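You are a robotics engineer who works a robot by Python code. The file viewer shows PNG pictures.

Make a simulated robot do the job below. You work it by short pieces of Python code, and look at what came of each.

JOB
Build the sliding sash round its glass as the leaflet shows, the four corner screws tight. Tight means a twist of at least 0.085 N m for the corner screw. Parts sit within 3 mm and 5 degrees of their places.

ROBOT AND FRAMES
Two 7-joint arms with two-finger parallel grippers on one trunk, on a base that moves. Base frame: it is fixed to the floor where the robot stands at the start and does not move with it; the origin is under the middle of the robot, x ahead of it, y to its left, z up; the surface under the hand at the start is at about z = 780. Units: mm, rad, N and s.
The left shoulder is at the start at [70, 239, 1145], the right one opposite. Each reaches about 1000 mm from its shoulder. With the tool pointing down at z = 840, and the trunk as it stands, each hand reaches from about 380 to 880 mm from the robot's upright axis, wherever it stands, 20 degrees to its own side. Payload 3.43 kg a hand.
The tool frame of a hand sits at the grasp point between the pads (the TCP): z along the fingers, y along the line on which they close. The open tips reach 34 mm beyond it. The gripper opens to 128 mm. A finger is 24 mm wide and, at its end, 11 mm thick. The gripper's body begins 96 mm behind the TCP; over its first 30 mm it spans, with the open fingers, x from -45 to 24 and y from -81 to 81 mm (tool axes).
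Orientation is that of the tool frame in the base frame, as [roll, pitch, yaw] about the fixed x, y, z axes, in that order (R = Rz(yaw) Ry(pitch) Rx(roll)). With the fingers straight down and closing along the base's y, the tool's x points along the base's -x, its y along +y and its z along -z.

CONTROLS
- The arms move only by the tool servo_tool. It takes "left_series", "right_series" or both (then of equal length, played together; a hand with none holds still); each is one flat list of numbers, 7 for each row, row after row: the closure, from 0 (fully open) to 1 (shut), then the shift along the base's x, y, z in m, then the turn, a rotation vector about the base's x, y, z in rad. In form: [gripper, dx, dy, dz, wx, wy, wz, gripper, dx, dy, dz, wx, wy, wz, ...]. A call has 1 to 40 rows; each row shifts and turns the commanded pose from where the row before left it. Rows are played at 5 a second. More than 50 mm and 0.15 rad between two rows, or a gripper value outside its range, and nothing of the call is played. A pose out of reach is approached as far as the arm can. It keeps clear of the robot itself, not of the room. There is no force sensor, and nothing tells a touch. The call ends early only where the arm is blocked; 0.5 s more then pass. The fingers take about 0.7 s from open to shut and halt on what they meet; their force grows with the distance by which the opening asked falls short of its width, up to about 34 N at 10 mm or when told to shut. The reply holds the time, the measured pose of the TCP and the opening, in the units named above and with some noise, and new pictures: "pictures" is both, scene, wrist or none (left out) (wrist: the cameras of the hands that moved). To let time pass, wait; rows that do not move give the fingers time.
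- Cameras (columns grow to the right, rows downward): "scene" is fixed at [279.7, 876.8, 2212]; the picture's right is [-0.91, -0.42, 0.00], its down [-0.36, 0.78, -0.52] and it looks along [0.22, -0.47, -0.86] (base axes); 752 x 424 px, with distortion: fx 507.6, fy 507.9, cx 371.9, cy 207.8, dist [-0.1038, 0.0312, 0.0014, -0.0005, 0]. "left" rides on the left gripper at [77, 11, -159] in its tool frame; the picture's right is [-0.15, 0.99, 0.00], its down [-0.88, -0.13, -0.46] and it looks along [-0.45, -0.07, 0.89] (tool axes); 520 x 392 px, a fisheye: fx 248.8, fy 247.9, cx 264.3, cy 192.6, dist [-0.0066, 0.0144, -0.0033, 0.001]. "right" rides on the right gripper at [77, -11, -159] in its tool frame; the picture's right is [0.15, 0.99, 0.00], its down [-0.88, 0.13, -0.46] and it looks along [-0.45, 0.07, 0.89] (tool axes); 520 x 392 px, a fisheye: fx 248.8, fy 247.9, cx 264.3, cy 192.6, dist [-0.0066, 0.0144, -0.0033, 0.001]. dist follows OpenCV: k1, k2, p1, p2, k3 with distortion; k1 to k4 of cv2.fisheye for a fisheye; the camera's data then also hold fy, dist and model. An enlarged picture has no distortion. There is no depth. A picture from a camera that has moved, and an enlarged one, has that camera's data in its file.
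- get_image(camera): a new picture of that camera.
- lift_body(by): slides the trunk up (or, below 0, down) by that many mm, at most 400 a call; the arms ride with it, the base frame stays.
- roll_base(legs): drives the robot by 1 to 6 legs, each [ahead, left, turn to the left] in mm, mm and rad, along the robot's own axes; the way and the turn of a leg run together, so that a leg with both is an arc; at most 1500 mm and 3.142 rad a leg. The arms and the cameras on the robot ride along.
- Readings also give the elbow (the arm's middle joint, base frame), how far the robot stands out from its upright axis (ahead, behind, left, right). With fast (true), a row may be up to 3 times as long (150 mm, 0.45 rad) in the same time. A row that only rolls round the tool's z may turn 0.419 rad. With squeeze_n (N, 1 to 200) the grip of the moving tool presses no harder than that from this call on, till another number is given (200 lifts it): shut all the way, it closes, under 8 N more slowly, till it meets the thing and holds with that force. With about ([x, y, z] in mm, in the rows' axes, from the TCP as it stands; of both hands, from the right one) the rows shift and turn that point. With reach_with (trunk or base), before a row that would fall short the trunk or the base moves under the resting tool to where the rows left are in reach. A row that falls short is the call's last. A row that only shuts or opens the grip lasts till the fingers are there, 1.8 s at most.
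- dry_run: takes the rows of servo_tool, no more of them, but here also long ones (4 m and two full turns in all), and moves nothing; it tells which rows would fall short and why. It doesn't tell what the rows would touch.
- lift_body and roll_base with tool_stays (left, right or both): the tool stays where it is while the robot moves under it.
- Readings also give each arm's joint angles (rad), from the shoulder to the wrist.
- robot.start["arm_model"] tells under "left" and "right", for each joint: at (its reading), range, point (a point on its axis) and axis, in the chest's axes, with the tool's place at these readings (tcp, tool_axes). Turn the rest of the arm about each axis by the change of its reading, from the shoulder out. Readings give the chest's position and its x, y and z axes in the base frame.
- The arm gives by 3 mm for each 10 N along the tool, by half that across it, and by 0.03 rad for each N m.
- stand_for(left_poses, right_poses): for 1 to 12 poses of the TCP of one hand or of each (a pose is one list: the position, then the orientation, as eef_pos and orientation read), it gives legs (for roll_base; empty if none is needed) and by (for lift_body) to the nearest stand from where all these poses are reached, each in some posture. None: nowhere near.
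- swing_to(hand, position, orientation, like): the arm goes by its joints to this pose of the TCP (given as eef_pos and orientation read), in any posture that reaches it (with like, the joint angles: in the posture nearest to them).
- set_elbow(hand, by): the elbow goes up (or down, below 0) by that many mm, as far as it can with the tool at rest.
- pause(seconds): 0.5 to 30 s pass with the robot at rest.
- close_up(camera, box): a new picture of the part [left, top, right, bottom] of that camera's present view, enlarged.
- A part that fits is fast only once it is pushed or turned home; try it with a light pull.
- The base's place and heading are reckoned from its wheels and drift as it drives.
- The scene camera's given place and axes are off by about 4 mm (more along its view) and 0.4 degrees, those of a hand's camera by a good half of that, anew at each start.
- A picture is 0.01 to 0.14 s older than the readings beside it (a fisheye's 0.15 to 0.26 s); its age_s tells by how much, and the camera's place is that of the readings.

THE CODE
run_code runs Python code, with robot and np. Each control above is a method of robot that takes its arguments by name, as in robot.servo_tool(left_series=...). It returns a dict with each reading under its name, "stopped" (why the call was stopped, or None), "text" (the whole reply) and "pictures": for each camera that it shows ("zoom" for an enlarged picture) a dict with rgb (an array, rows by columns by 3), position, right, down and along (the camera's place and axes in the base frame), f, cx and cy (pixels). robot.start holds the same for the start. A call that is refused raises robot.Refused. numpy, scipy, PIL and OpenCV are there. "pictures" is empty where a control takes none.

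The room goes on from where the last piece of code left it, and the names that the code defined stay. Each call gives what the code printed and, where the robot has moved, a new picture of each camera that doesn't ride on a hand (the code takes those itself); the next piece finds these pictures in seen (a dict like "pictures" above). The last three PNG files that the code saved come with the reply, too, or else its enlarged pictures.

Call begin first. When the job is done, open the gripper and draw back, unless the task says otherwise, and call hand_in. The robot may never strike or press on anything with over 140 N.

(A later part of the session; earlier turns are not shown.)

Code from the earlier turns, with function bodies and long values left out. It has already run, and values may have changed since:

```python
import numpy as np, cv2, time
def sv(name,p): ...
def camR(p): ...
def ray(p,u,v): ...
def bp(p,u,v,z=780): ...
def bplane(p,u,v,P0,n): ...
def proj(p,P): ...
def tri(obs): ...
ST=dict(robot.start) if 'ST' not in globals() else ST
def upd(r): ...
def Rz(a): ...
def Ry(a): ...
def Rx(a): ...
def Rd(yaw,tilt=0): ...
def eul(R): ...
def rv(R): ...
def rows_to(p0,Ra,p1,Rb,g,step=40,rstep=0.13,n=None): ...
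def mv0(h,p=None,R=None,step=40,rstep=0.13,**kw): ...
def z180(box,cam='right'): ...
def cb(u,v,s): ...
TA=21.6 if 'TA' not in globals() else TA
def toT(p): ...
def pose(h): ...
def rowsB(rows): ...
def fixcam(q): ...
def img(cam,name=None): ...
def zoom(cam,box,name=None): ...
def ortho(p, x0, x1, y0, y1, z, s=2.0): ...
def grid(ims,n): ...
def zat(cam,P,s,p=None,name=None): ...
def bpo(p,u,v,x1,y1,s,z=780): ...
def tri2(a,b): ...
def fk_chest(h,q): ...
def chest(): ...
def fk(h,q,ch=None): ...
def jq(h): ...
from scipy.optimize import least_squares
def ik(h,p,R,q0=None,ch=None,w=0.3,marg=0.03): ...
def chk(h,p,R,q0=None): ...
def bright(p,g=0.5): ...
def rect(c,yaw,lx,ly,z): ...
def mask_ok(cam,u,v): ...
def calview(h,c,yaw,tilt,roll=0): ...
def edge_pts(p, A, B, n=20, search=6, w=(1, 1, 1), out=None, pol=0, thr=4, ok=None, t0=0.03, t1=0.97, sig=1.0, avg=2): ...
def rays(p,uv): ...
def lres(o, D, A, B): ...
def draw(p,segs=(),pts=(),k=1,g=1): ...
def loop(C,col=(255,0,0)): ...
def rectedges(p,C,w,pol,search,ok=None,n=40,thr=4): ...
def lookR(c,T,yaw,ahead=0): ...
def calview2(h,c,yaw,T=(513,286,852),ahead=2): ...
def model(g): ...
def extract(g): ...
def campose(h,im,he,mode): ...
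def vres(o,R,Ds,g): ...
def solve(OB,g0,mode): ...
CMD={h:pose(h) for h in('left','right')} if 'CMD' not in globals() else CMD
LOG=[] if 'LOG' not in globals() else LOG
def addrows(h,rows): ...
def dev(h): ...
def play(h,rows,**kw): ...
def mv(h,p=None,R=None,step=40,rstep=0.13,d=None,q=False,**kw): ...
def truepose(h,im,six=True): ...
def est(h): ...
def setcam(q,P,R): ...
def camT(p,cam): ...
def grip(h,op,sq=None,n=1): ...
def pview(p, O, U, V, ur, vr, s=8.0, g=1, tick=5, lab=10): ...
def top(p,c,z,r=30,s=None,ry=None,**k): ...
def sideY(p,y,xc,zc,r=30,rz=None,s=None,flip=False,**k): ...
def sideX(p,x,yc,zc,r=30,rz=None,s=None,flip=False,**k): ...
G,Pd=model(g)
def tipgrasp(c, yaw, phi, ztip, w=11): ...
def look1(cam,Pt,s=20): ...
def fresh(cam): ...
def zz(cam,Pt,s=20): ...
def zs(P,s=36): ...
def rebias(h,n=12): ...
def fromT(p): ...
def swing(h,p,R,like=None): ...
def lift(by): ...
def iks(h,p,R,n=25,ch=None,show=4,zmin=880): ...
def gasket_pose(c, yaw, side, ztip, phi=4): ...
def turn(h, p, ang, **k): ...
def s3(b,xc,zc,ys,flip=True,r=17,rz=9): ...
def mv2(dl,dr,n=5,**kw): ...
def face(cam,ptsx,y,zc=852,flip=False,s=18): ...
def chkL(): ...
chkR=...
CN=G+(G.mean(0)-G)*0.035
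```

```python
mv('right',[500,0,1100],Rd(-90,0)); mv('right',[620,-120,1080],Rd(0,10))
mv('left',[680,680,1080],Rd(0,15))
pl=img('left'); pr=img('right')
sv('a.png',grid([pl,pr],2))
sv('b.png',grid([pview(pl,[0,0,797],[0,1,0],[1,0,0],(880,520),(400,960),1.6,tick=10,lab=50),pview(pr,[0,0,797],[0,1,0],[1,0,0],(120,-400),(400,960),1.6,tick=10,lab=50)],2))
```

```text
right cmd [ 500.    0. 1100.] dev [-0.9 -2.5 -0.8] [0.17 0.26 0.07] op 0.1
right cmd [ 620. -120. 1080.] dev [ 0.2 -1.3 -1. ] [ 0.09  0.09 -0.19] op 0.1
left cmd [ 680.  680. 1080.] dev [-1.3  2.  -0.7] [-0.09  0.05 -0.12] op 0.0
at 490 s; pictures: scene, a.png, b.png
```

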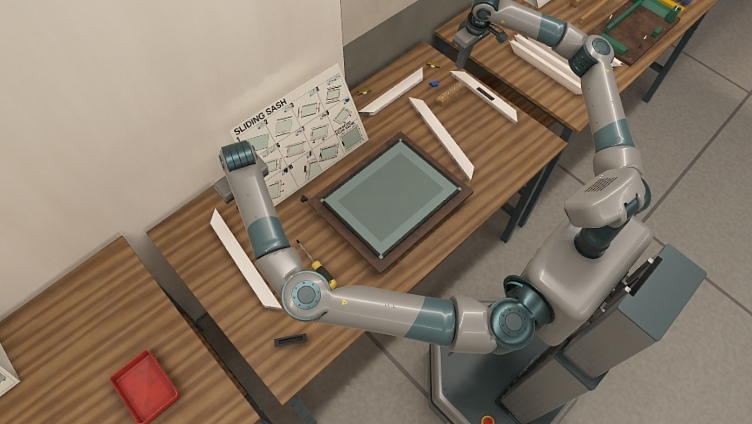

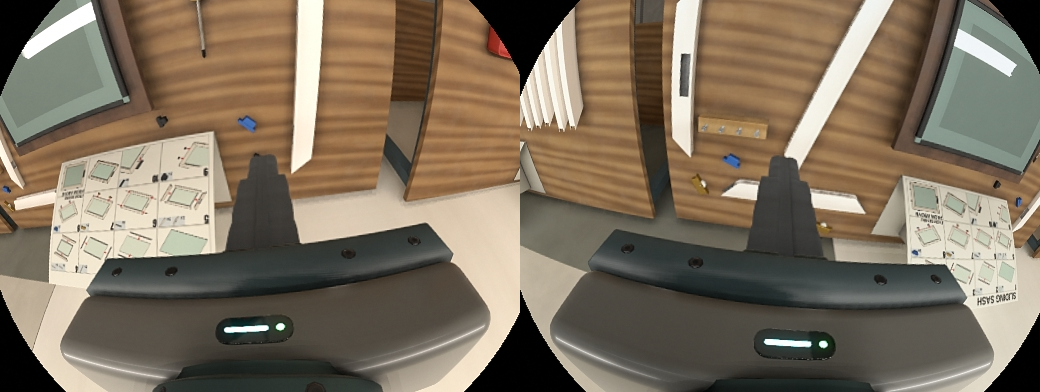

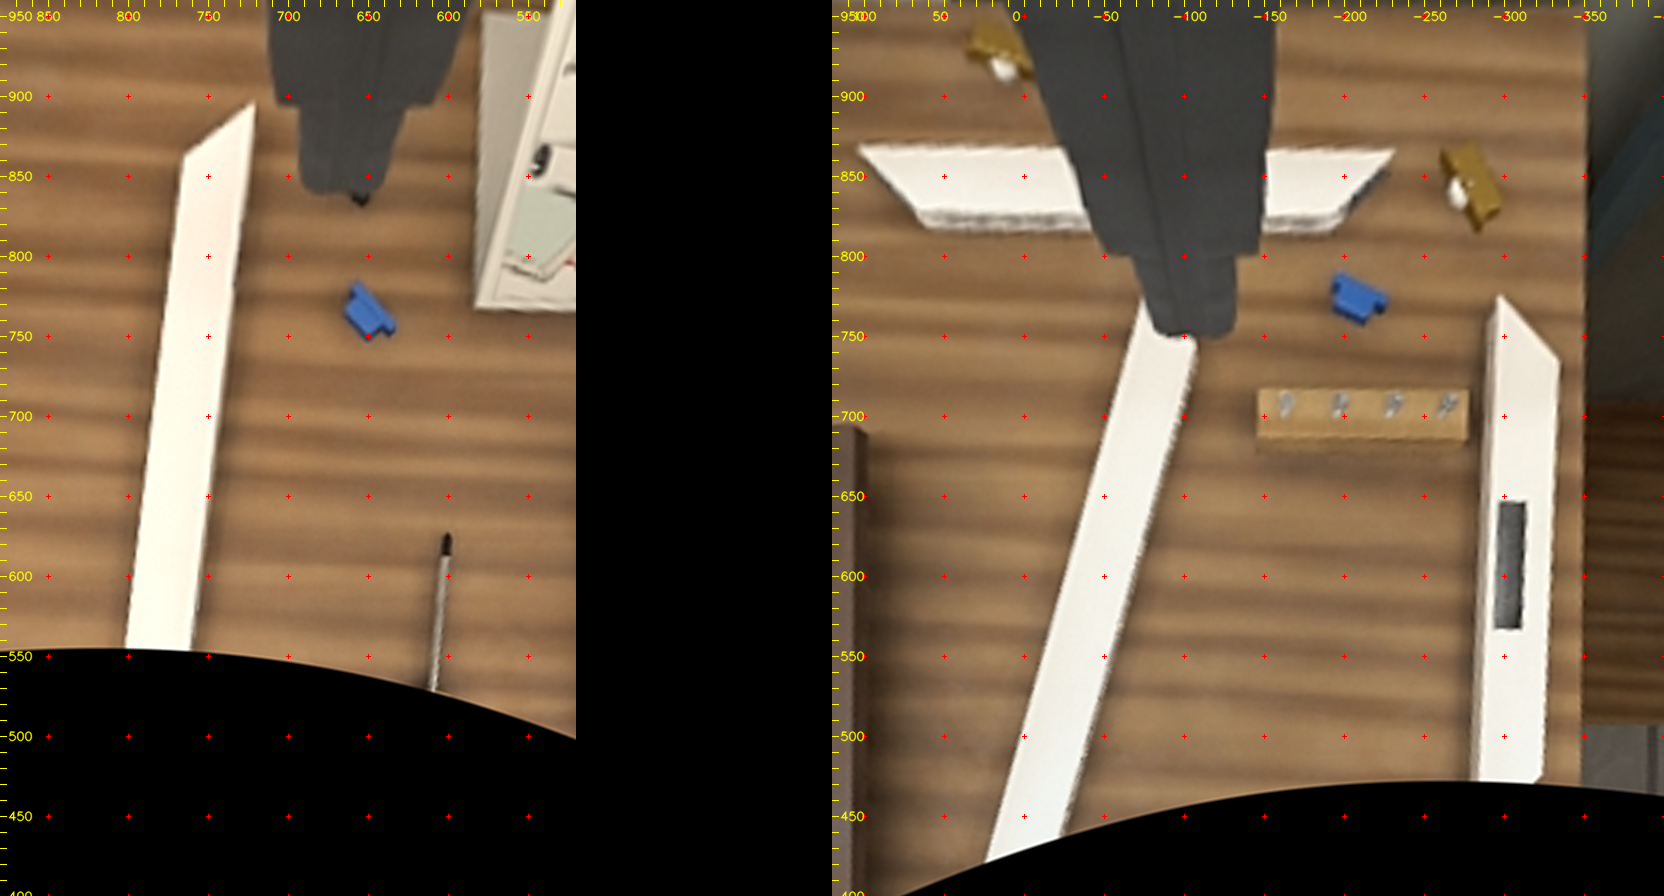

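```python
A1=zz('left',[885,735,797],22); B1=zz('right',[770,-85,797],22)
mv('left',[640,570,960],Rd(10,10)); mv('right',[580,110,980],Rd(-15,10))
pl=img('left'); pr=img('right')
a=zz('left',[590,757,790],35); a2=zz('left',[495,775,790],30); b=zz('right',[470,10,790],35); b2=zz('right',[400,20,790],30)
sv('a.png',grid([pl,pr],2)); sv('b.png',grid([a,a2,b,b2],2))
```

```text
left cmd [640. 570. 960.] dev [0.6 0.7 1.6] [ 0.15 -0.   -0.04] op 0.0
right cmd [580. 110. 980.] dev [-0.8 -0.1  0.9] [-0.21  0.21  0.08] op 0.1
at 494 s; pictures: scene, a.png, b.png
```

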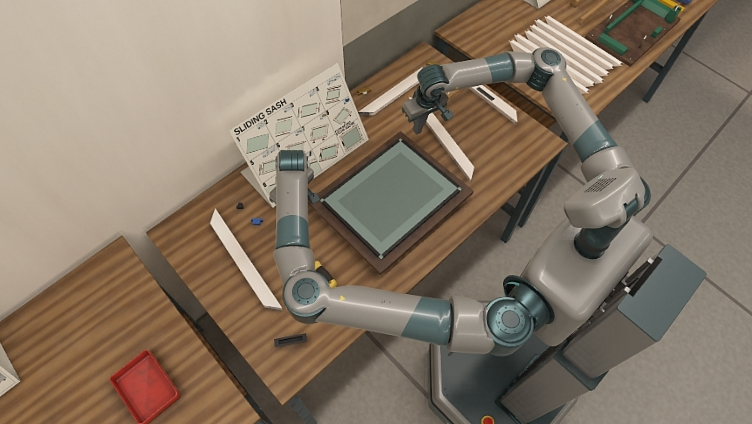

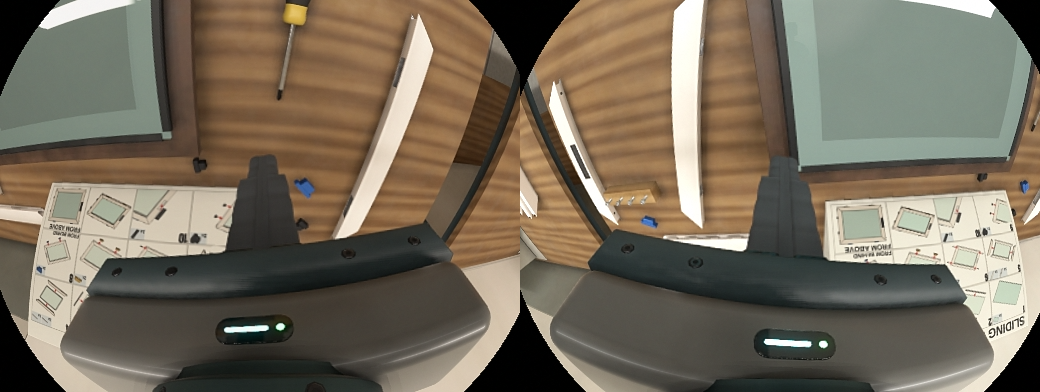

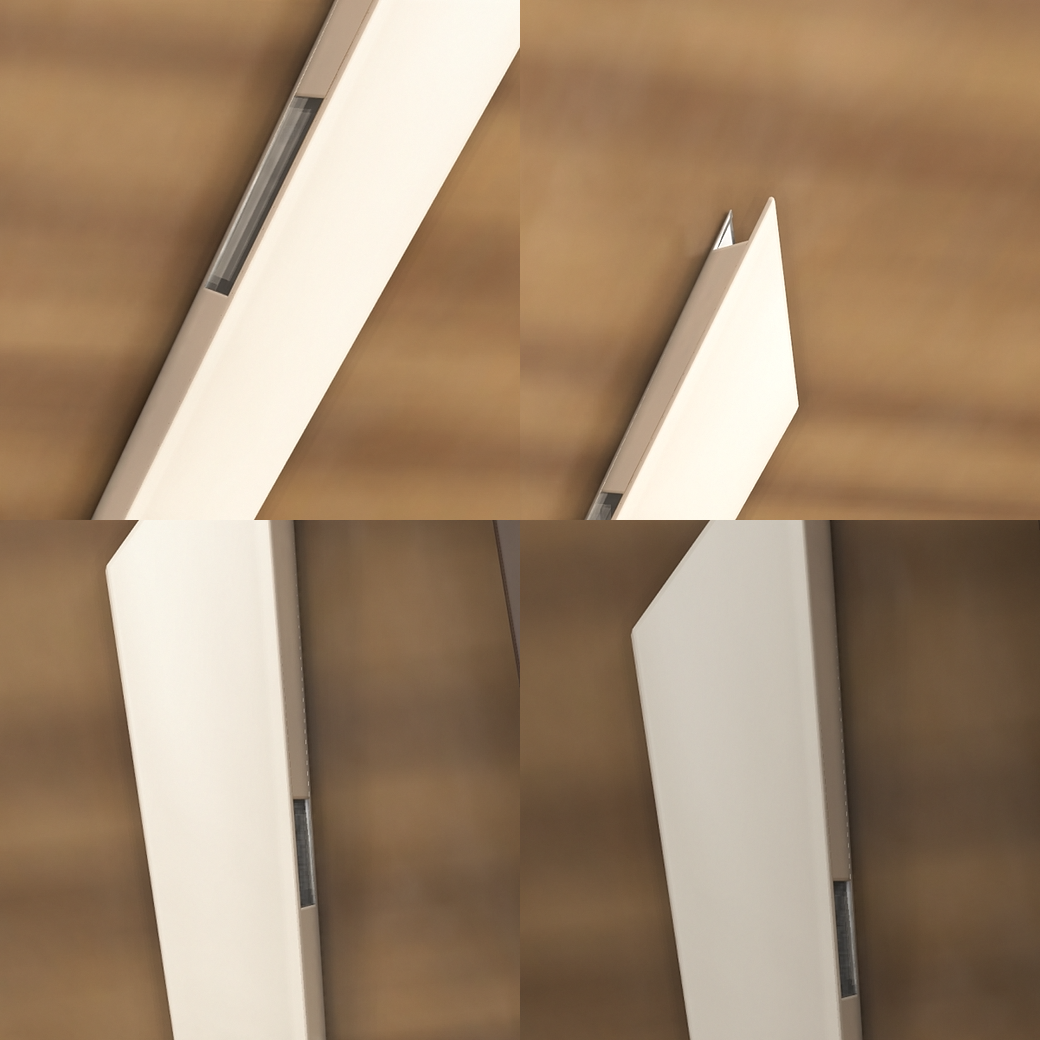

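```python
grip('left',70); grip('right',70)
mv('left',[590,770,950],Rd(0,5)); a1=zz('left',[505,785,797],36)
mv('left',[715,740,950],Rd(0,20)); a2=zz('left',[875,745,797],30)
mv('right',[490,0,950],Rd(0,5)); b1=zz('right',[405,5,797],36)
mv('right',[700,-80,950],Rd(0,15)); b2=zz('right',[765,-88,797],33)
sv('a.png',grid([top(a2,(877,745),797,30),top(b2,(765,-88),797,30),top(a1,(507,785),797,30),top(b1,(405,8),797,30)],2))
```

```text
left opening 70.6
right opening 69.5
left cmd [590. 770. 950.] dev [-0.3  0.7 -0.1] [ 0.09 -0.1  -0.03] op 70.6
left cmd [715. 740. 950.] dev [-0.9  1.4  0.1] [-0.14  0.18  0.09] op 70.6
right cmd [490.  -0. 950.] dev [-0.3 -0.3  0.5] [ 0.2  -0.04 -0.19] op 69.5
right cmd [700. -80. 950.] dev [-1.4  0.1  0. ] [-0.14  0.45 -0.07] op 69.5
at 502 s; pictures: scene, a.png
```

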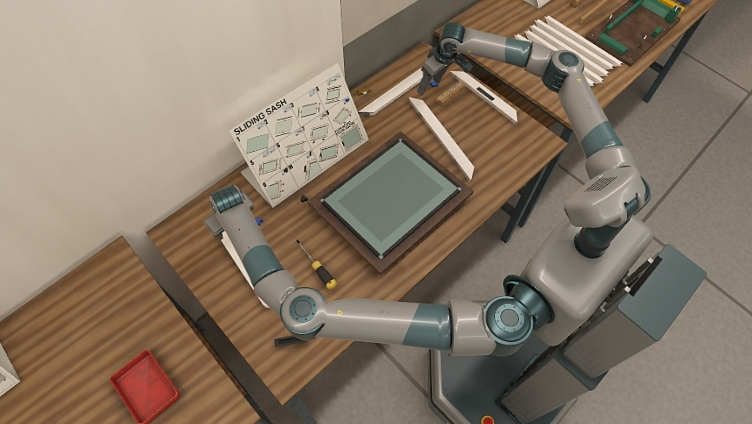

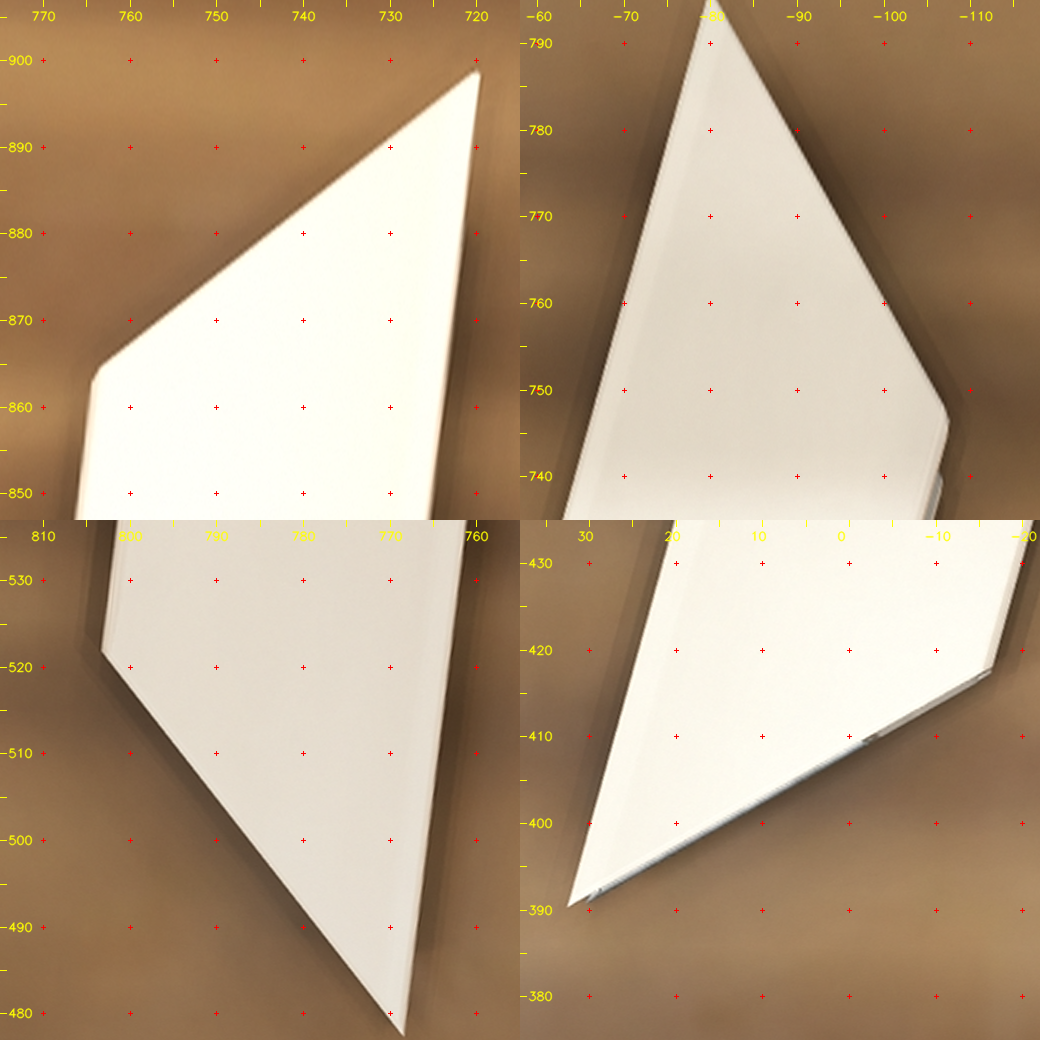

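```python
def roll(a,l=0,t=0):
    p0={h:pose(h) for h in CMD}; b0=ST['robot x, y, heading']
    r=upd(robot.roll_base(legs=[[a,l,t]])); b1=ST['robot x, y, heading']
    Q=Rz(np.degrees(b1[2]-b0[2])); o0=toT([b0[0],b0[1],0]); o1=toT([b1[0],b1[1],0])
    for h in CMD:
        CMD[h]=(o1+Q@(CMD[h][0]-o0),Q@CMD[h][1]); print(h,'dev',*[x.round(2) for x in dev(h)])
    LOG.clear(); print('base',o1.round(1),round(np.degrees(b1[2])+TA,2)); return r
mv('right',[520,0,1000],Rd(0,0)); mv('left',[600,700,1000],Rd(0,0))
roll(40)
BRD=rect((512.2,290.35),-0.454,336,416,838)
def locboard(h,p=None,show=False,z=838):
    # refine where the board and pad seem to be, from one fisheye picture
    p=p or img(h); ok=lambda u,v:mask_ok(h,u,v)
    Pd_=rect((512.15,290.35),-0.454,197,276.5,846.5)
    E=rectedges(p,Pd_,(0,1,1),1,5,ok,thr=2,n=40); Ds=[rays(p,e) for e in E]; o=p['position']
    def f(d):
        C=rect((512.15+d[0],290.35+d[1]),-0.454+d[2],197,276.5,846.5+d[3])
        return np.concatenate([lres(o,D,C[k],C[(k+1)%4]) for k,D in enumerate(Ds) if len(D)])
    s=least_squares(f,np.zeros(4),loss='soft_l1',f_scale=.3); print(h,'pad shift',s.x.round(2),[len(e) for e in E],np.median(np.abs(s.fun)).round(2)); return s.x
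mv('left',[577,290,1100],Rd(0,3)); locboard('left'); mv('left',[577,300,1120],Rd(0,3)); locboard('left')
```

```text
right cmd [ 520.    0. 1000.] dev [-0.2 -0.7  1.2] [ 0.03  0.06 -0.09] op 69.5
left cmd [ 600.  700. 1000.] dev [0.7 0.8 0.1] [ 0.15 -0.46  0.08] op 70.6
left dev [-0.04  3.66  0.5 ] [ 0.09 -0.06 -0.03]
right dev [-0.12  2.36  1.4 ] [ 0.03 -0.06 -0.03]
base [-57.3 246.8   0. ] -0.23
left cmd [ 577.  290. 1100.] dev [-0.8  1.7 -0.3] [ 0.43 -0.04  0.16] op 70.6
left pad shift [-0.95 -0.85 -0.04  1.21] [36, 33, 3, 40] 0.07
left cmd [ 577.  300. 1120.] dev [-0.2  1.4 -0.5] [ 0.38 -0.04  0.1 ] op 70.6
left pad shift [-0.45 -1.5  -0.04  1.67] [35, 35, 3, 38] 0.07
at 512 s; pictures: scene
```

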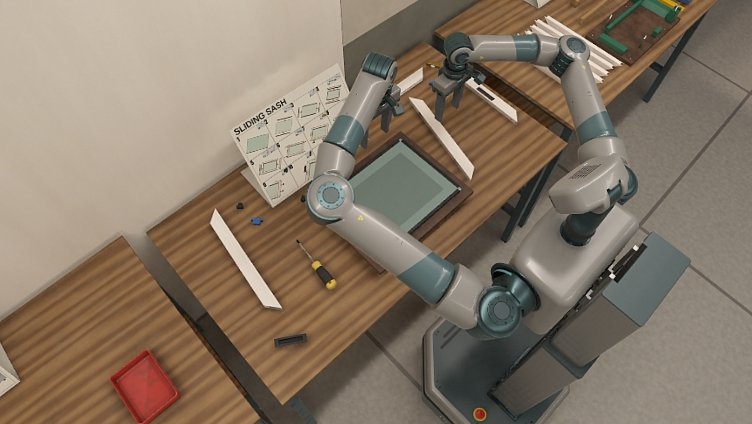

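```python
turn('left',[620,700,1000],173.45); mv('left',[690,763,900],Rd(173.45)); rebias('left',6); grip('left',52)
mv('left',[690,763,850]); a=zz('left',[715,760,797],45)
sv('a.png',top(a,(715,760),797,35))
```

```text
left cmd [ 620.  700. 1000.] dev [0.  5.3 0.5] [-0.14  0.05 -0.2 ] op 70.6 [ 1.8   0.89 -1.73  1.28 -1.43  1.69  0.27]
left cmd [690. 763. 900.] dev [0.3 4.7 0.2] [-0.34  0.33 -0.15] op 70.6
rebias left [-0.116  3.202 -0.05 ] [ 0.117  0.009 -0.027] 4
left opening 51.5
left cmd [690. 763. 850.] dev [1.4 0.3 0.1] [-0.28  0.36 -0.18] op 51.5
at 522 s; pictures: scene, a.png
```

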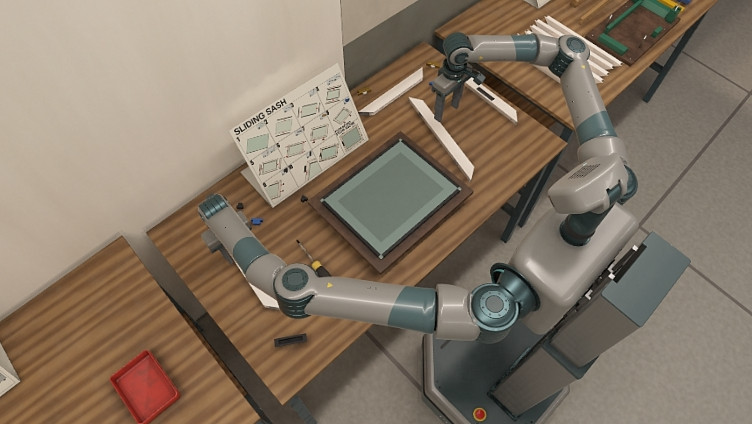

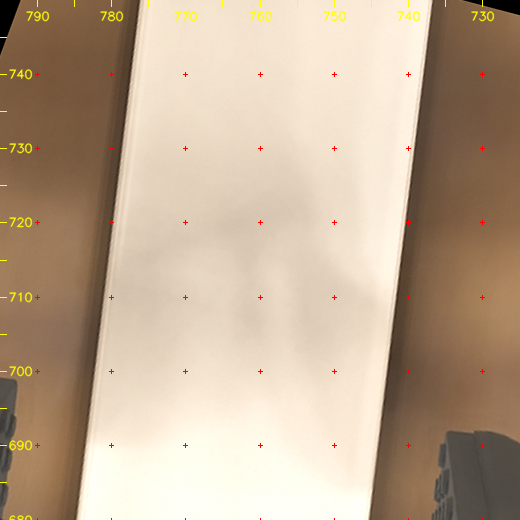

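```python
mv('left',[689.5,763,835]); mv('left',[689.5,763,827.5],step=3); grip('left',0,sq=15); mv('left',d=[0,0,20],step=5)
mv('left',d=[0,0,110],step=20)
grip('right',0,sq=200); mv('right',[480,0,950],Rd(30,35)); mv('right',[478,10,900],Rd(45,58)); mv('right',[478,10,845]); print(jq('right'),fresh('right')['position'])
mv('left',[520,620,957],step=25); turn('left',[340,291.5,957],-83.9,step=25,rstep=.1)
mv('left',[340,291.5,897],step=12); upd(robot.pause(seconds=0.5))
b=zz('right',[358,120,850],32)
sv('a.png',grid([img('right'),sideY(b,120,355,850,28,g=.7)],2))
```

```text
left cmd [689.5 763.  835. ] dev [ 1.9 -0.7 -0.4] [-0.29  0.24 -0.18] op 51.5
left cmd [689.5 763.  827.5] dev [0.4 0.6 0.3] [-0.29  0.24 -0.18] op 51.5
left opening 39.8
left cmd [689.5 763.  847.5] dev [ 1.1 -0.1  0.8] [-0.39  0.43 -0.13] op 39.7
left cmd [689.5 763.  957.5] dev [ 1.7  0.  -0.6] [-0.35  0.31 -0.07] op 39.7
right opening 0.0
right cmd [480.   0. 950.] dev [1.8 2.  2.8] [-0.1   0.13 -0.01] op 0.0
right cmd [478.  10. 900.] dev [0.2 1.2 2. ] [ 0.11  0.22 -0.02] op 0.0
right cmd [478.  10. 845.] dev [0.5 1.5 2.9] [ 0.09  0.28 -0.15] op 0.0
[ 0.991  1.276 -1.484  2.269 -2.597  0.389 -2.45 ] [ 362.602 -119.138  864.056]
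left cmd [520. 620. 957.] dev [-0.9  1.2 -0.3] [-0.29  0.3  -0.01] op 39.7
left cmd [340.  291.5 957. ] dev [ 0.4  0.4 -0.7] [0.1  0.66 0.24] op 39.7 [ 1.73  0.4  -1.57  2.3  -1.42  1.52  0.33]
left cmd [340.  291.5 897. ] dev [-0.4  0.5 -0.6] [0.15 0.14 0.24] op 39.7
at 542 s; pictures: scene, a.png
```

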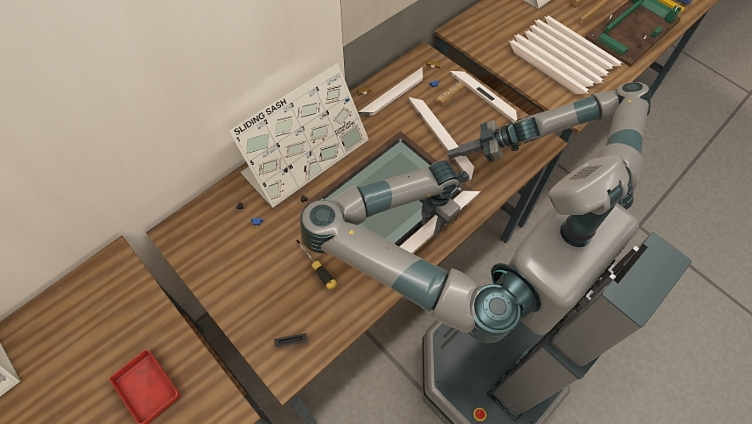

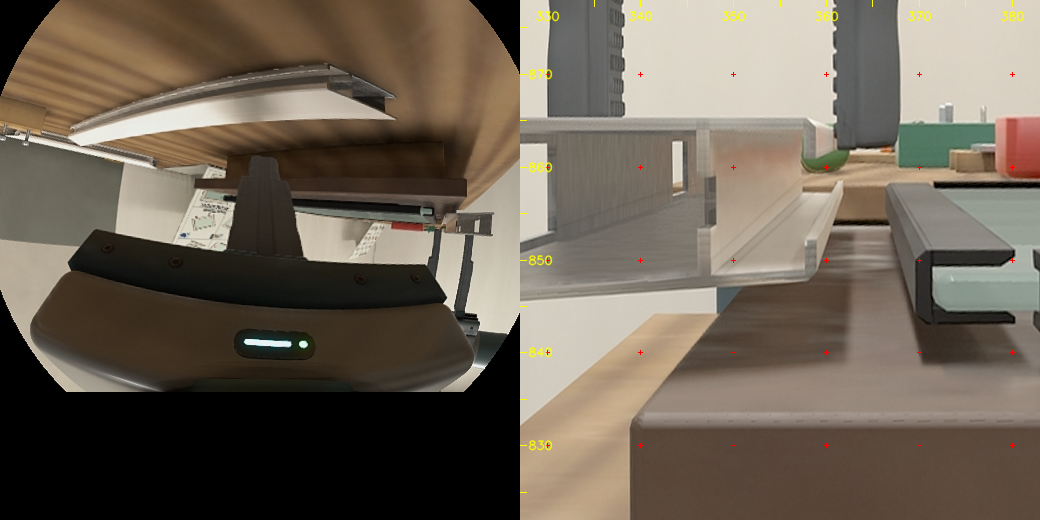

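```python
mv('left',d=[8,0,0],step=4); mv('left',d=[0,0,-9.2],step=2.5); upd(robot.pause(seconds=0.5))
b=zz('right',[368,120,848],22)
s1=zs(G[3]+[-10,0,0]); s2=zs(G[2]+[-10,0,0])
sv('a.png',grid([sideY(b,y,368,848,17,11,24,g=.7,tick=1,lab=5) for y in(120.5,460)],2))
sv('b.png',grid([top(s1,G[3]+[0,-10,0],854,35),top(s2,G[2]+[0,-20,0],854,35)],2))
```

```text
left cmd [348.  291.5 897. ] dev [-0.1 -0.2 -0.5] [0.15 0.14 0.24] op 39.7
left cmd [348.  291.5 887.8] dev [-0.7  0.5  0.5] [0.21 0.02 0.24] op 39.7
at 544 s; pictures: scene, a.png, b.png
```

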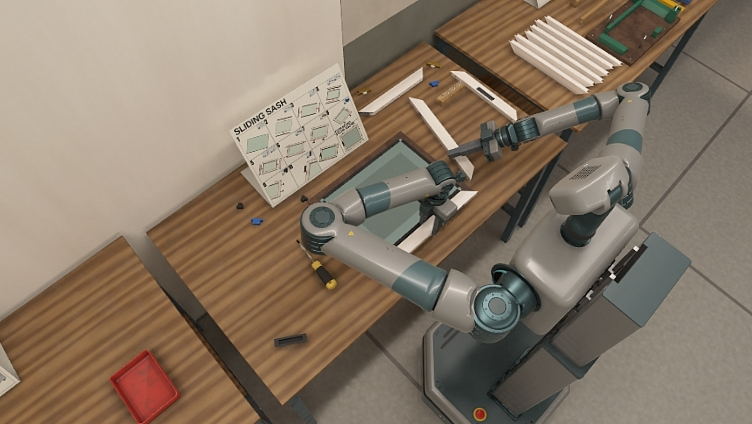

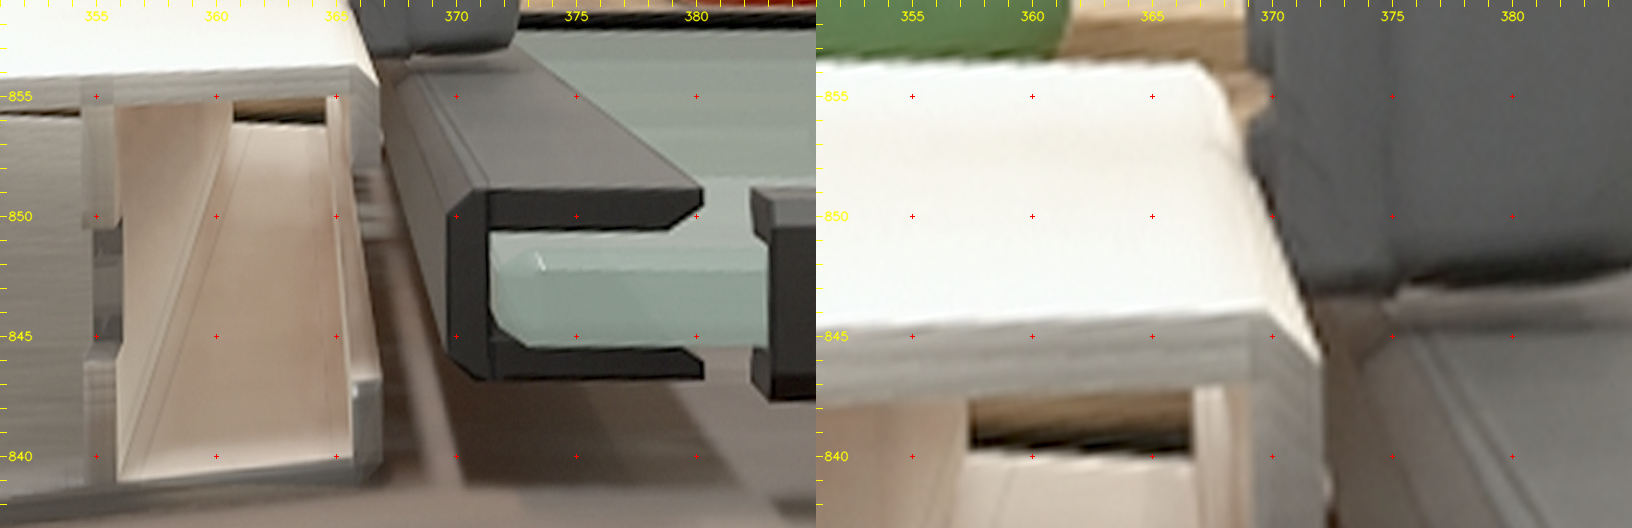

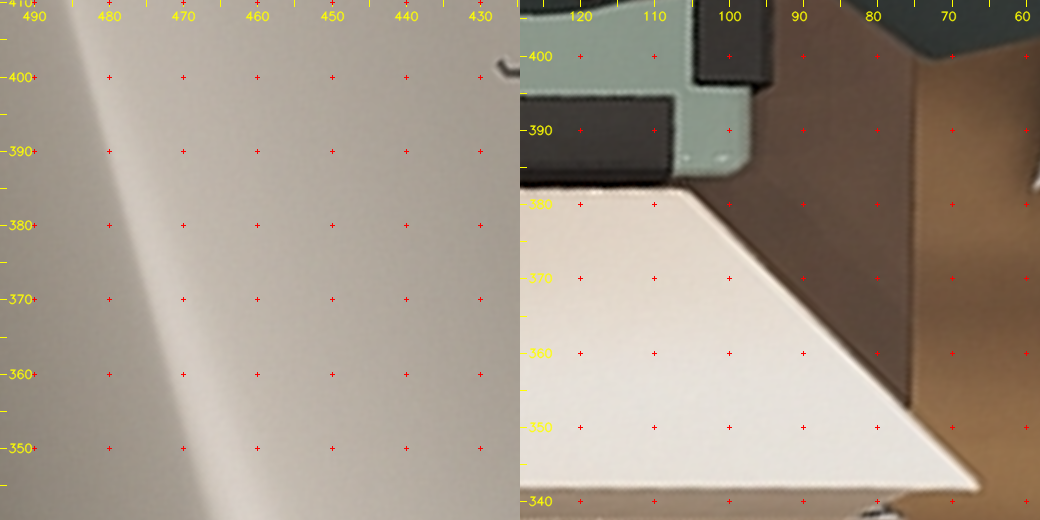

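```python
mv('left',d=[0,-3,-0.4],step=2); out=[]
for d in(5,4):
    mv('left',d=[d,0,0],step=1); upd(robot.pause(seconds=0.5))
    b=zz('right',[368,120,848],22); out.append(sideY(b,120.5,370,848,17,11,24,g=.7,tick=1,lab=5))
sv('a.png',grid(out,2))
```

```text
left cmd [348.  288.5 887.4] dev [ 0.5  2.5 -0.4] [0.15 0.02 0.24] op 39.7
left cmd [353.  288.5 887.4] dev [-0.8  0.7  0.7] [0.21 0.14 0.24] op 39.7
left cmd [357.  288.5 887.4] dev [-1.   0.5  0.9] [0.15 0.14 0.24] op 39.7
at 548 s; pictures: scene, a.png
```

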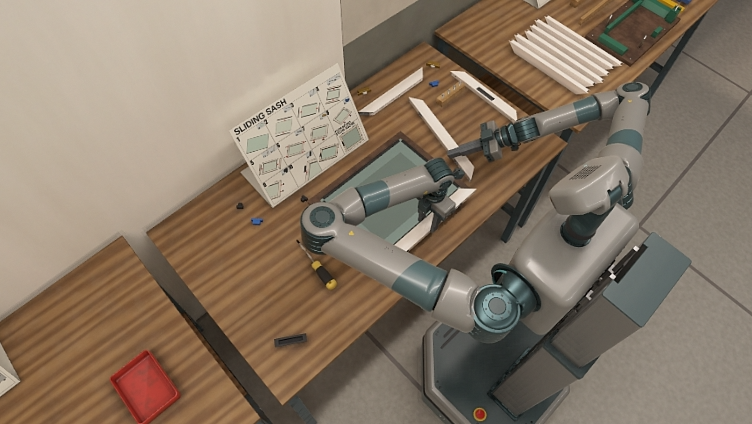

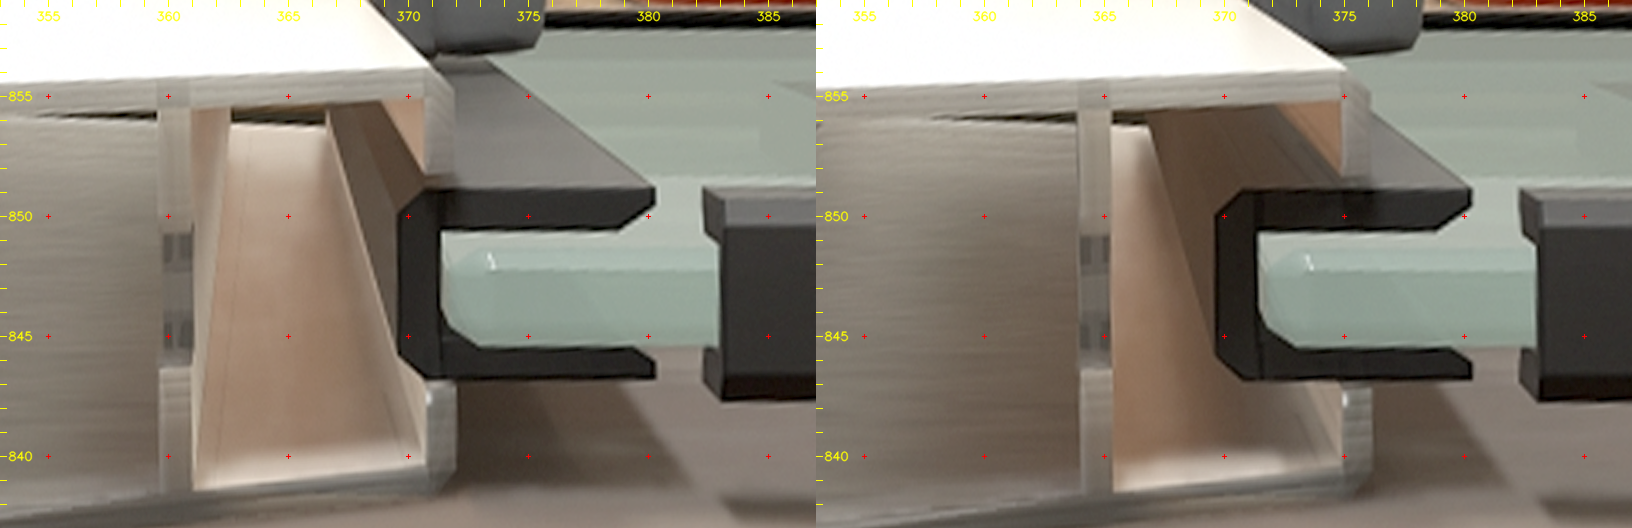

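```python
mv('left',d=[2,0,0],step=1); grip('left',50); mv('left',d=[0,0,30],step=10); grip('left',70)
mv('left',[400,400,1000]); mv('left',[450,460,960],Rd(0)); a=zz('left',[365,475,852],40)
mv('left',[450,200,1060],Rd(0)); b=zz('left',[365,105,852],30)
sv('a.png',grid([top(a,(365,478),857,32,g=.8),top(b,(365,103),857,32,g=.8)],2))
print(fresh('left')['position'],a['position'])
```

```text
left cmd [359.  288.5 887.4] dev [-0.3  0.5 -0.3] [0.21 0.14 0.24] op 39.7
left opening 49.6
left cmd [359.  288.5 917.4] dev [ 0.1  0.3 -0.9] [0.21 0.14 0.24] op 49.6
left opening 69.8
left cmd [ 400.  400. 1000.] dev [0.5 0.7 1.4] [-0.19  0.15  0.12] op 69.8
left cmd [450. 460. 960.] dev [ 0.6  2.1 -0.5] [0.38 0.34 0.02] op 69.8
left cmd [ 450.  200. 1060.] dev [ 0.1  0.5 -1.2] [0.32 0.11 0.08] op 69.8
[ 373.354  208.126 1220.521] [ 374.161  469.094 1121.191]
at 558 s; pictures: scene, a.png
```

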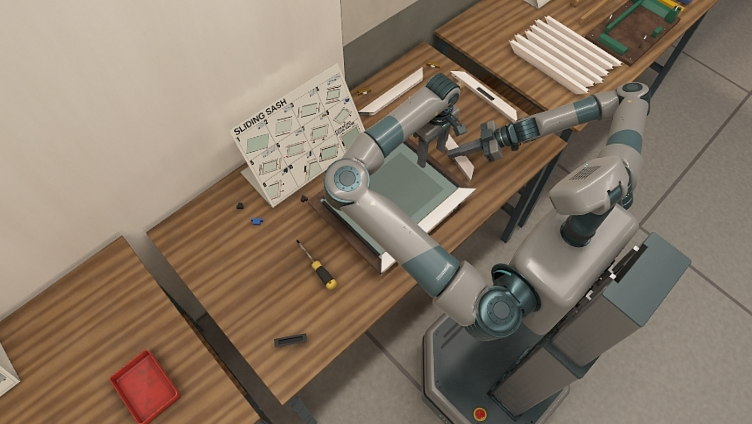

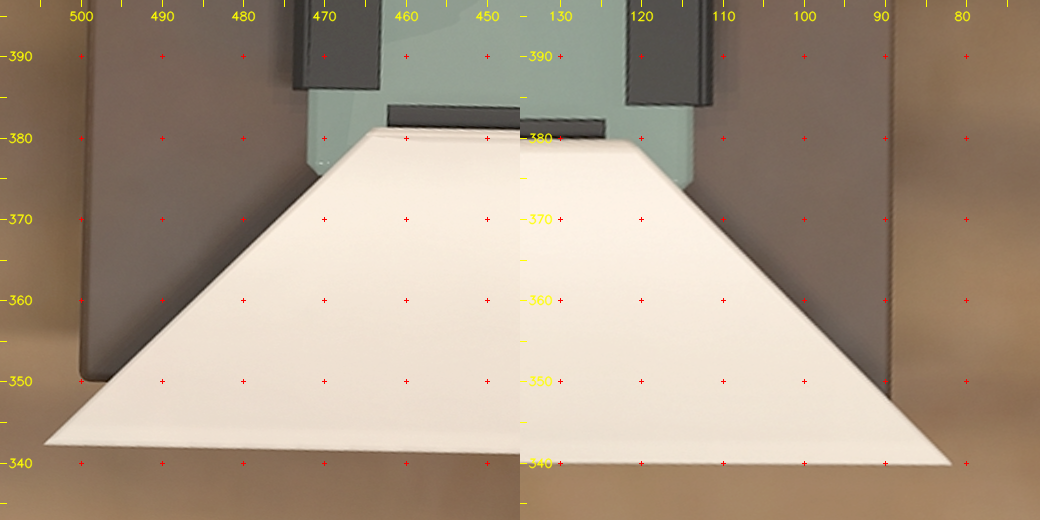

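```python
mv('left',[359,288.5,960],Rd(89.55)); grip('left',50); mv('left',[359,288.5,897]); mv('left',[359,288.5,887.8],step=3); grip('left',0,sq=15)
mv('left',d=[0,-2.3,0],step=1); mv('left',d=[4.5,0,0],step=1); upd(robot.pause(seconds=0.5))
b=zz('right',[368,120,848],22); o1=sideY(b,120.5,374,848,17,11,24,g=.7,tick=1,lab=5)
grip('left',50); mv('left',d=[0,0,30],step=10); grip('left',70)
b=zz('right',[368,120,848],22); o2=sideY(b,120.5,374,848,17,11,24,g=.7,tick=1,lab=5)
mv('left',[450,460,960],Rd(0)); a=zz('left',[365,475,852],40)
sv('a.png',grid([o1,o2],2)); sv('b.png',top(a,(368,478),857,32,g=.8))
```

```text
left cmd [359.  288.5 960. ] dev [ 0.4  0.6 -1. ] [ 0.4   0.26 -0.19] op 69.8
left opening 50.2
left cmd [359.  288.5 897. ] dev [-1.4  0.5 -1.3] [ 0.4   0.32 -0.25] op 50.2
left cmd [359.  288.5 887.8] dev [-0.2 -0.2 -0.4] [ 0.4   0.32 -0.13] op 50.2
left opening 39.8
left cmd [359.  286.2 887.8] dev [ 0.5  0.9 -0.7] [ 0.34  0.03 -0.25] op 39.8
left cmd [363.5 286.2 887.8] dev [-1.5  0.6 -0.6] [ 0.35  0.2  -0.08] op 39.8
left opening 49.8
left cmd [363.5 286.2 917.8] dev [-0.4 -0.1 -1.3] [0.17 0.26 0.09] op 49.8
left opening 69.7
left cmd [450. 460. 960.] dev [-1.4  2.3 -2.6] [0.15 0.17 0.08] op 69.7
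at 574 s; pictures: scene, a.png, b.png
```

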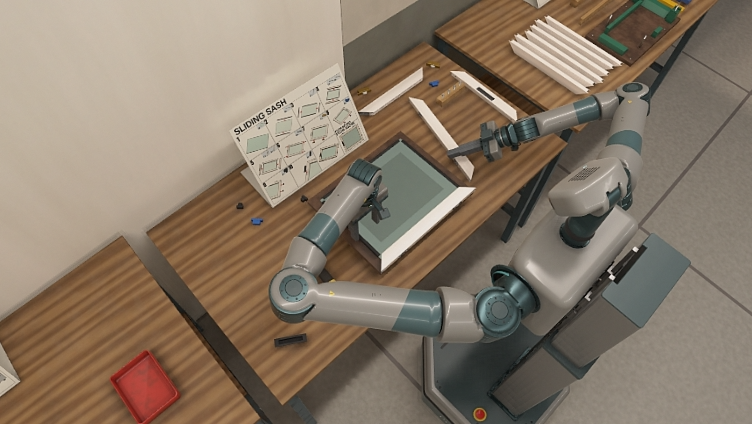

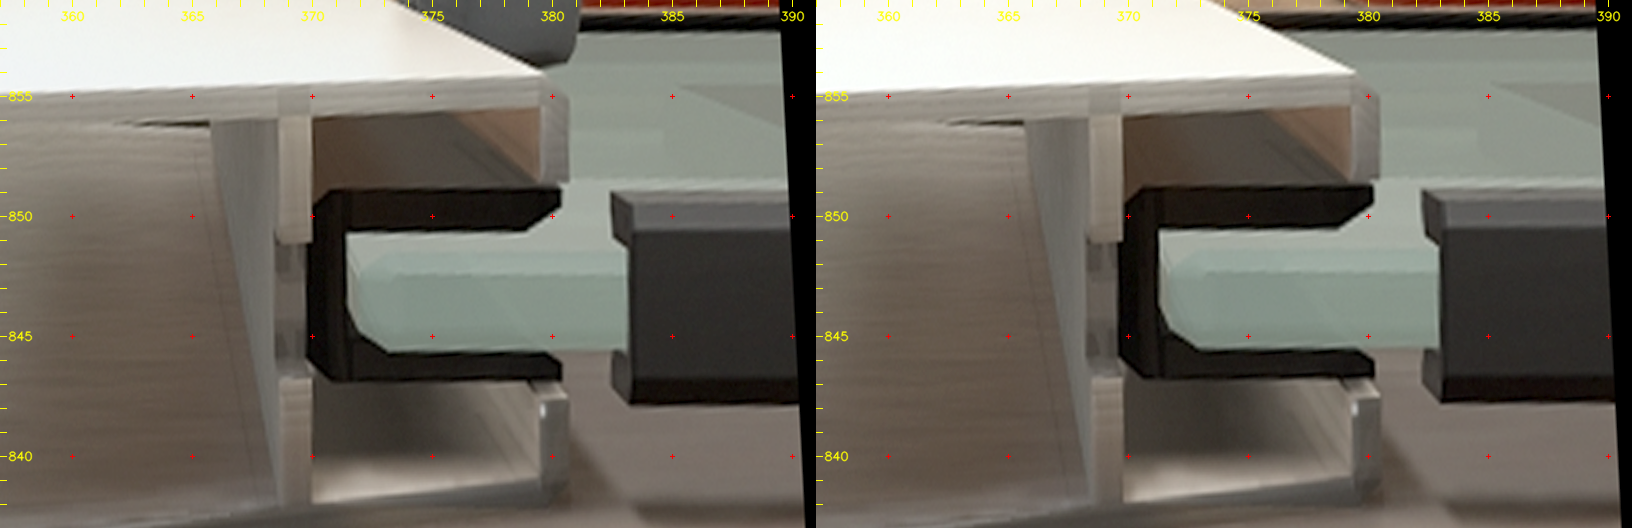

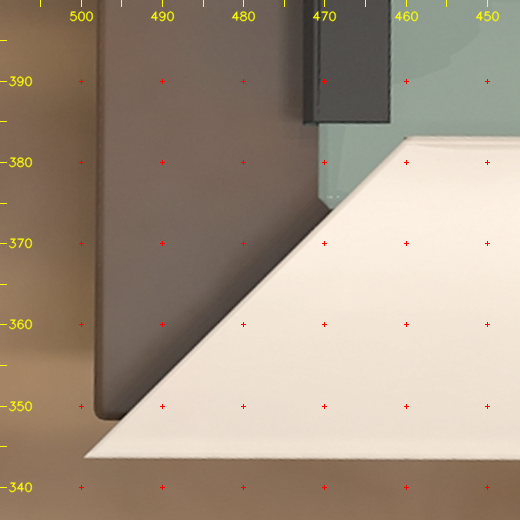

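```python
mv('right',[480,0,920],Rd(35,45)); mv('right',[450,60,990],Rd(0,0)); grip('right',70); rebias('right',8)
mv('left',[362,288.5,960],Rd(89.55)); grip('left',50); mv('left',[362,288.5,897]); mv('left',[362,288.5,887.8],step=3); grip('left',0,sq=15)
b=zz('right',[365,100,852],32); print(b['position'])
sv('b.png',top(b,(365,100),857,28,g=.8))
```

```text
right cmd [480.  -0. 920.] dev [0.1 1.7 2.8] [0.14 0.2  0.15] op 0.0
right cmd [450.  60. 990.] dev [1.6 3.  1.8] [-0.03  0.29  0.08] op 0.0
right opening 70.4
rebias right [0.45  2.002 2.4  ] [ 0.034  0.215 -0.022] 7
left cmd [362.  288.5 960. ] dev [-1.5  0.7 -1. ] [ 0.    0.32 -0.02] op 69.7
left opening 49.5
left cmd [362.  288.5 897. ] dev [-1.2  0.3 -0.7] [0.12 0.43 0.09] op 49.5
left cmd [362.  288.5 887.8] dev [-0.   0.3 -2.3] [0.12 0.43 0.09] op 49.5
left opening 39.8
[ 373.571   50.915 1148.183]
at 587 s; pictures: scene, b.png
```

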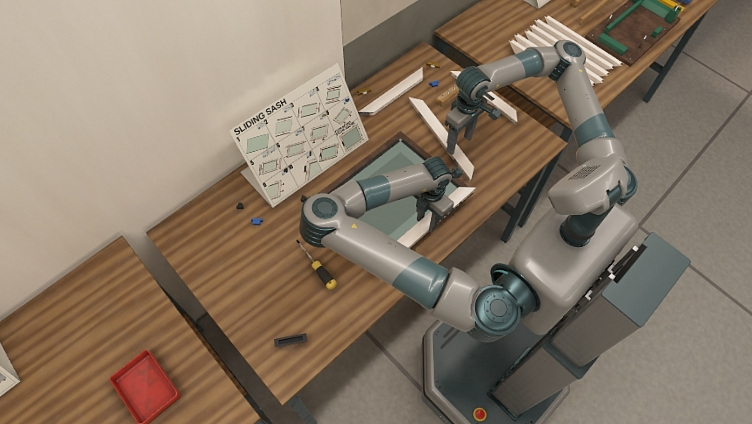

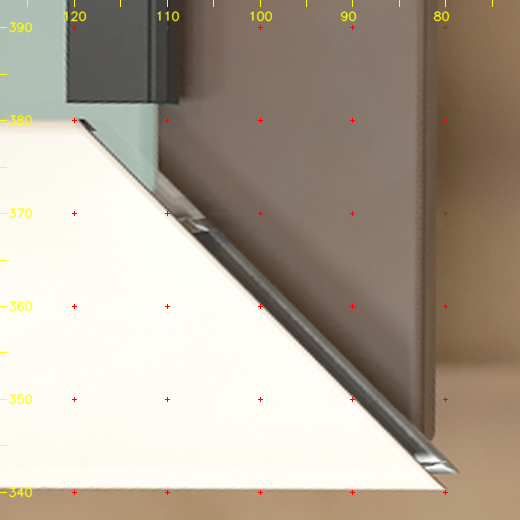

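```python
mv('left',d=[0.5,2,0],step=1); upd(robot.pause(seconds=0.5)); b=zz('right',[365,100,852],32)
grip('left',50); mv('left',d=[0,0,30],step=10); b2=zz('right',[365,100,852],32)
sv('b.png',grid([top(b,(375,115),857,15,g=.8),top(b2,(375,115),857,15,g=.8)],2))
```

```text
left cmd [362.5 290.5 887.8] dev [-0.3 -0.2 -2.3] [-0.17  0.49 -0.02] op 39.9
left opening 49.7
left cmd [362.5 290.5 917.8] dev [ 0.7  1.6 -1. ] [-0.17  0.49 -0.02] op 49.7
at 590 s; pictures: scene, b.png
```

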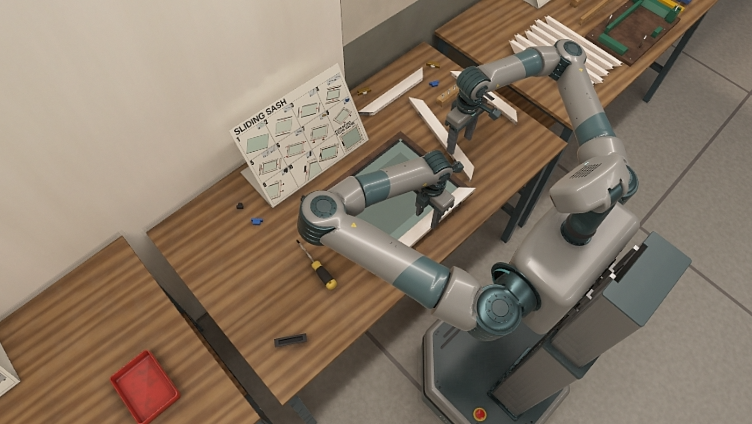

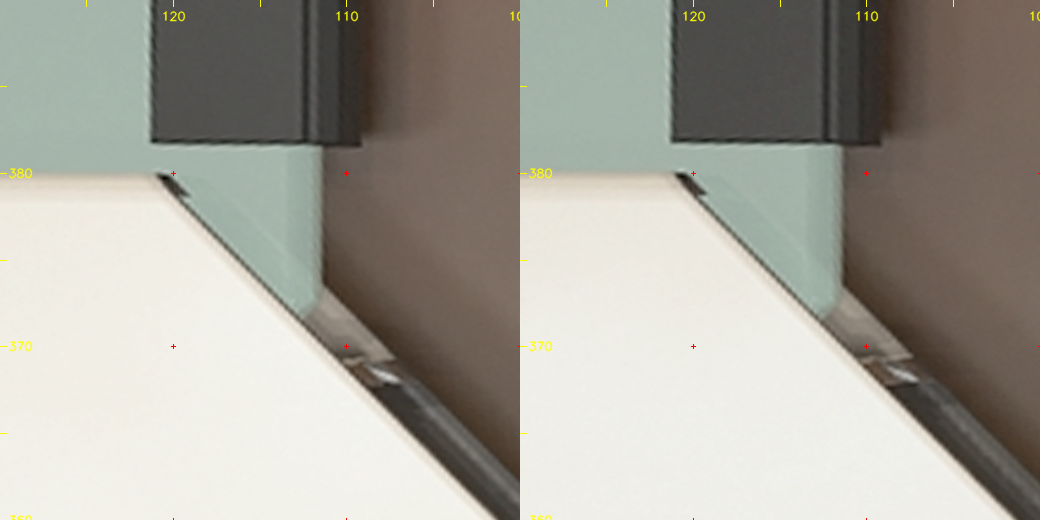

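```python
mv('left',[400,420,1000]); mv('left',[640,560,1000],Rd(0,10)); grip('left',70)
mv('right',[587.4,-43.5,950],Rd(-15.46)); grip('right',52); mv('right',[587.4,-43.5,850]); a=zz('right',[560,-35,797],45)
sv('a.png',top(a,(565,-36),797,35))
```

```text
left cmd [ 400.  420. 1000.] dev [-1.8  1.9 -1.5] [-0.06  0.21 -0.08] op 49.7
left cmd [ 640.  560. 1000.] dev [-1.3  1.6 -3.2] [ 0.48 -0.03  0.11] op 49.7
left opening 69.7
right cmd [587.4 -43.5 950. ] dev [ 1.1 -1.3 -0.9] [-0.25  0.07  0.18] op 70.4
right opening 52.6
right cmd [587.4 -43.5 850. ] dev [ 0.4 -0.7 -1. ] [-0.17  0.17 -0.39] op 52.6
at 600 s; pictures: scene, a.png
```

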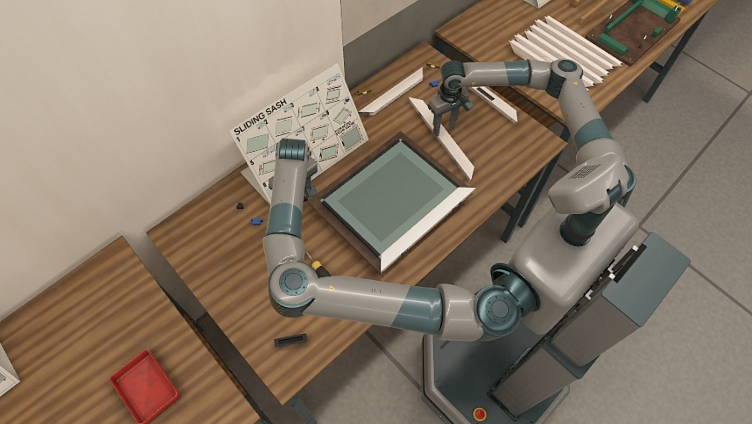

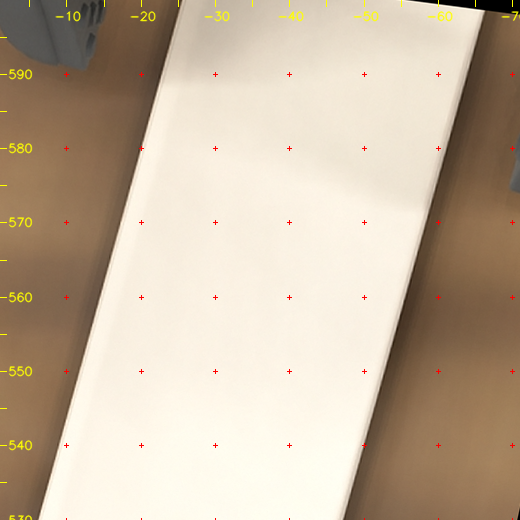

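```python
mv('right',[587.4,-42.5,836]); mv('right',[587.4,-42.5,829],step=3); grip('right',0,sq=15); mv('right',d=[0,0,20],step=5); mv('right',d=[0,0,100],step=20)
turn('right',[600,150,949],-75,step=25,rstep=.1); mv('right',[676,289,949],step=25); mv('right',[676,289,893],step=12); upd(robot.pause(seconds=0.5))
a=zz('left',[660,475,855],36); c=zz('right',[655,330,855],30); print(a['position'],c['position'])
sv('a.png',grid([top(a,(665,475),861,32,g=.8),top(c,(655,330),861,20,g=.8)],2))
```

```text
right cmd [587.4 -42.5 836. ] dev [ 0.6 -0.5  0.2] [-0.17  0.17 -0.39] op 52.6
right cmd [587.4 -42.5 829. ] dev [-0.3 -1.4  0.1] [-0.17  0.17 -0.39] op 52.6
right opening 39.8
right cmd [587.4 -42.5 849. ] dev [ 1.1  0.2 -1.2] [-0.    0.12 -0.33] op 39.8
right cmd [587.4 -42.5 949. ] dev [ 0.5  0.4 -0.7] [ 0.03  0.23 -0.33] op 39.8
right cmd [600. 150. 949.] dev [-0.3  1.   0.4] [-0.23  0.32 -0.05] op 39.8 [ 1.56  0.41 -1.43  1.52 -1.58  1.71 -0.45]
right cmd [676. 289. 949.] dev [-0.1  2.1 -2.1] [-0.23  0.21 -0.04] op 39.8
right cmd [676. 289. 893.] dev [ 0.   0.7 -0.5] [-0.23  0.15 -0.16] op 39.8
[ 535.509  568.458 1144.829] [ 666.554  367.584 1048.808]
at 613 s; pictures: scene, a.png
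```

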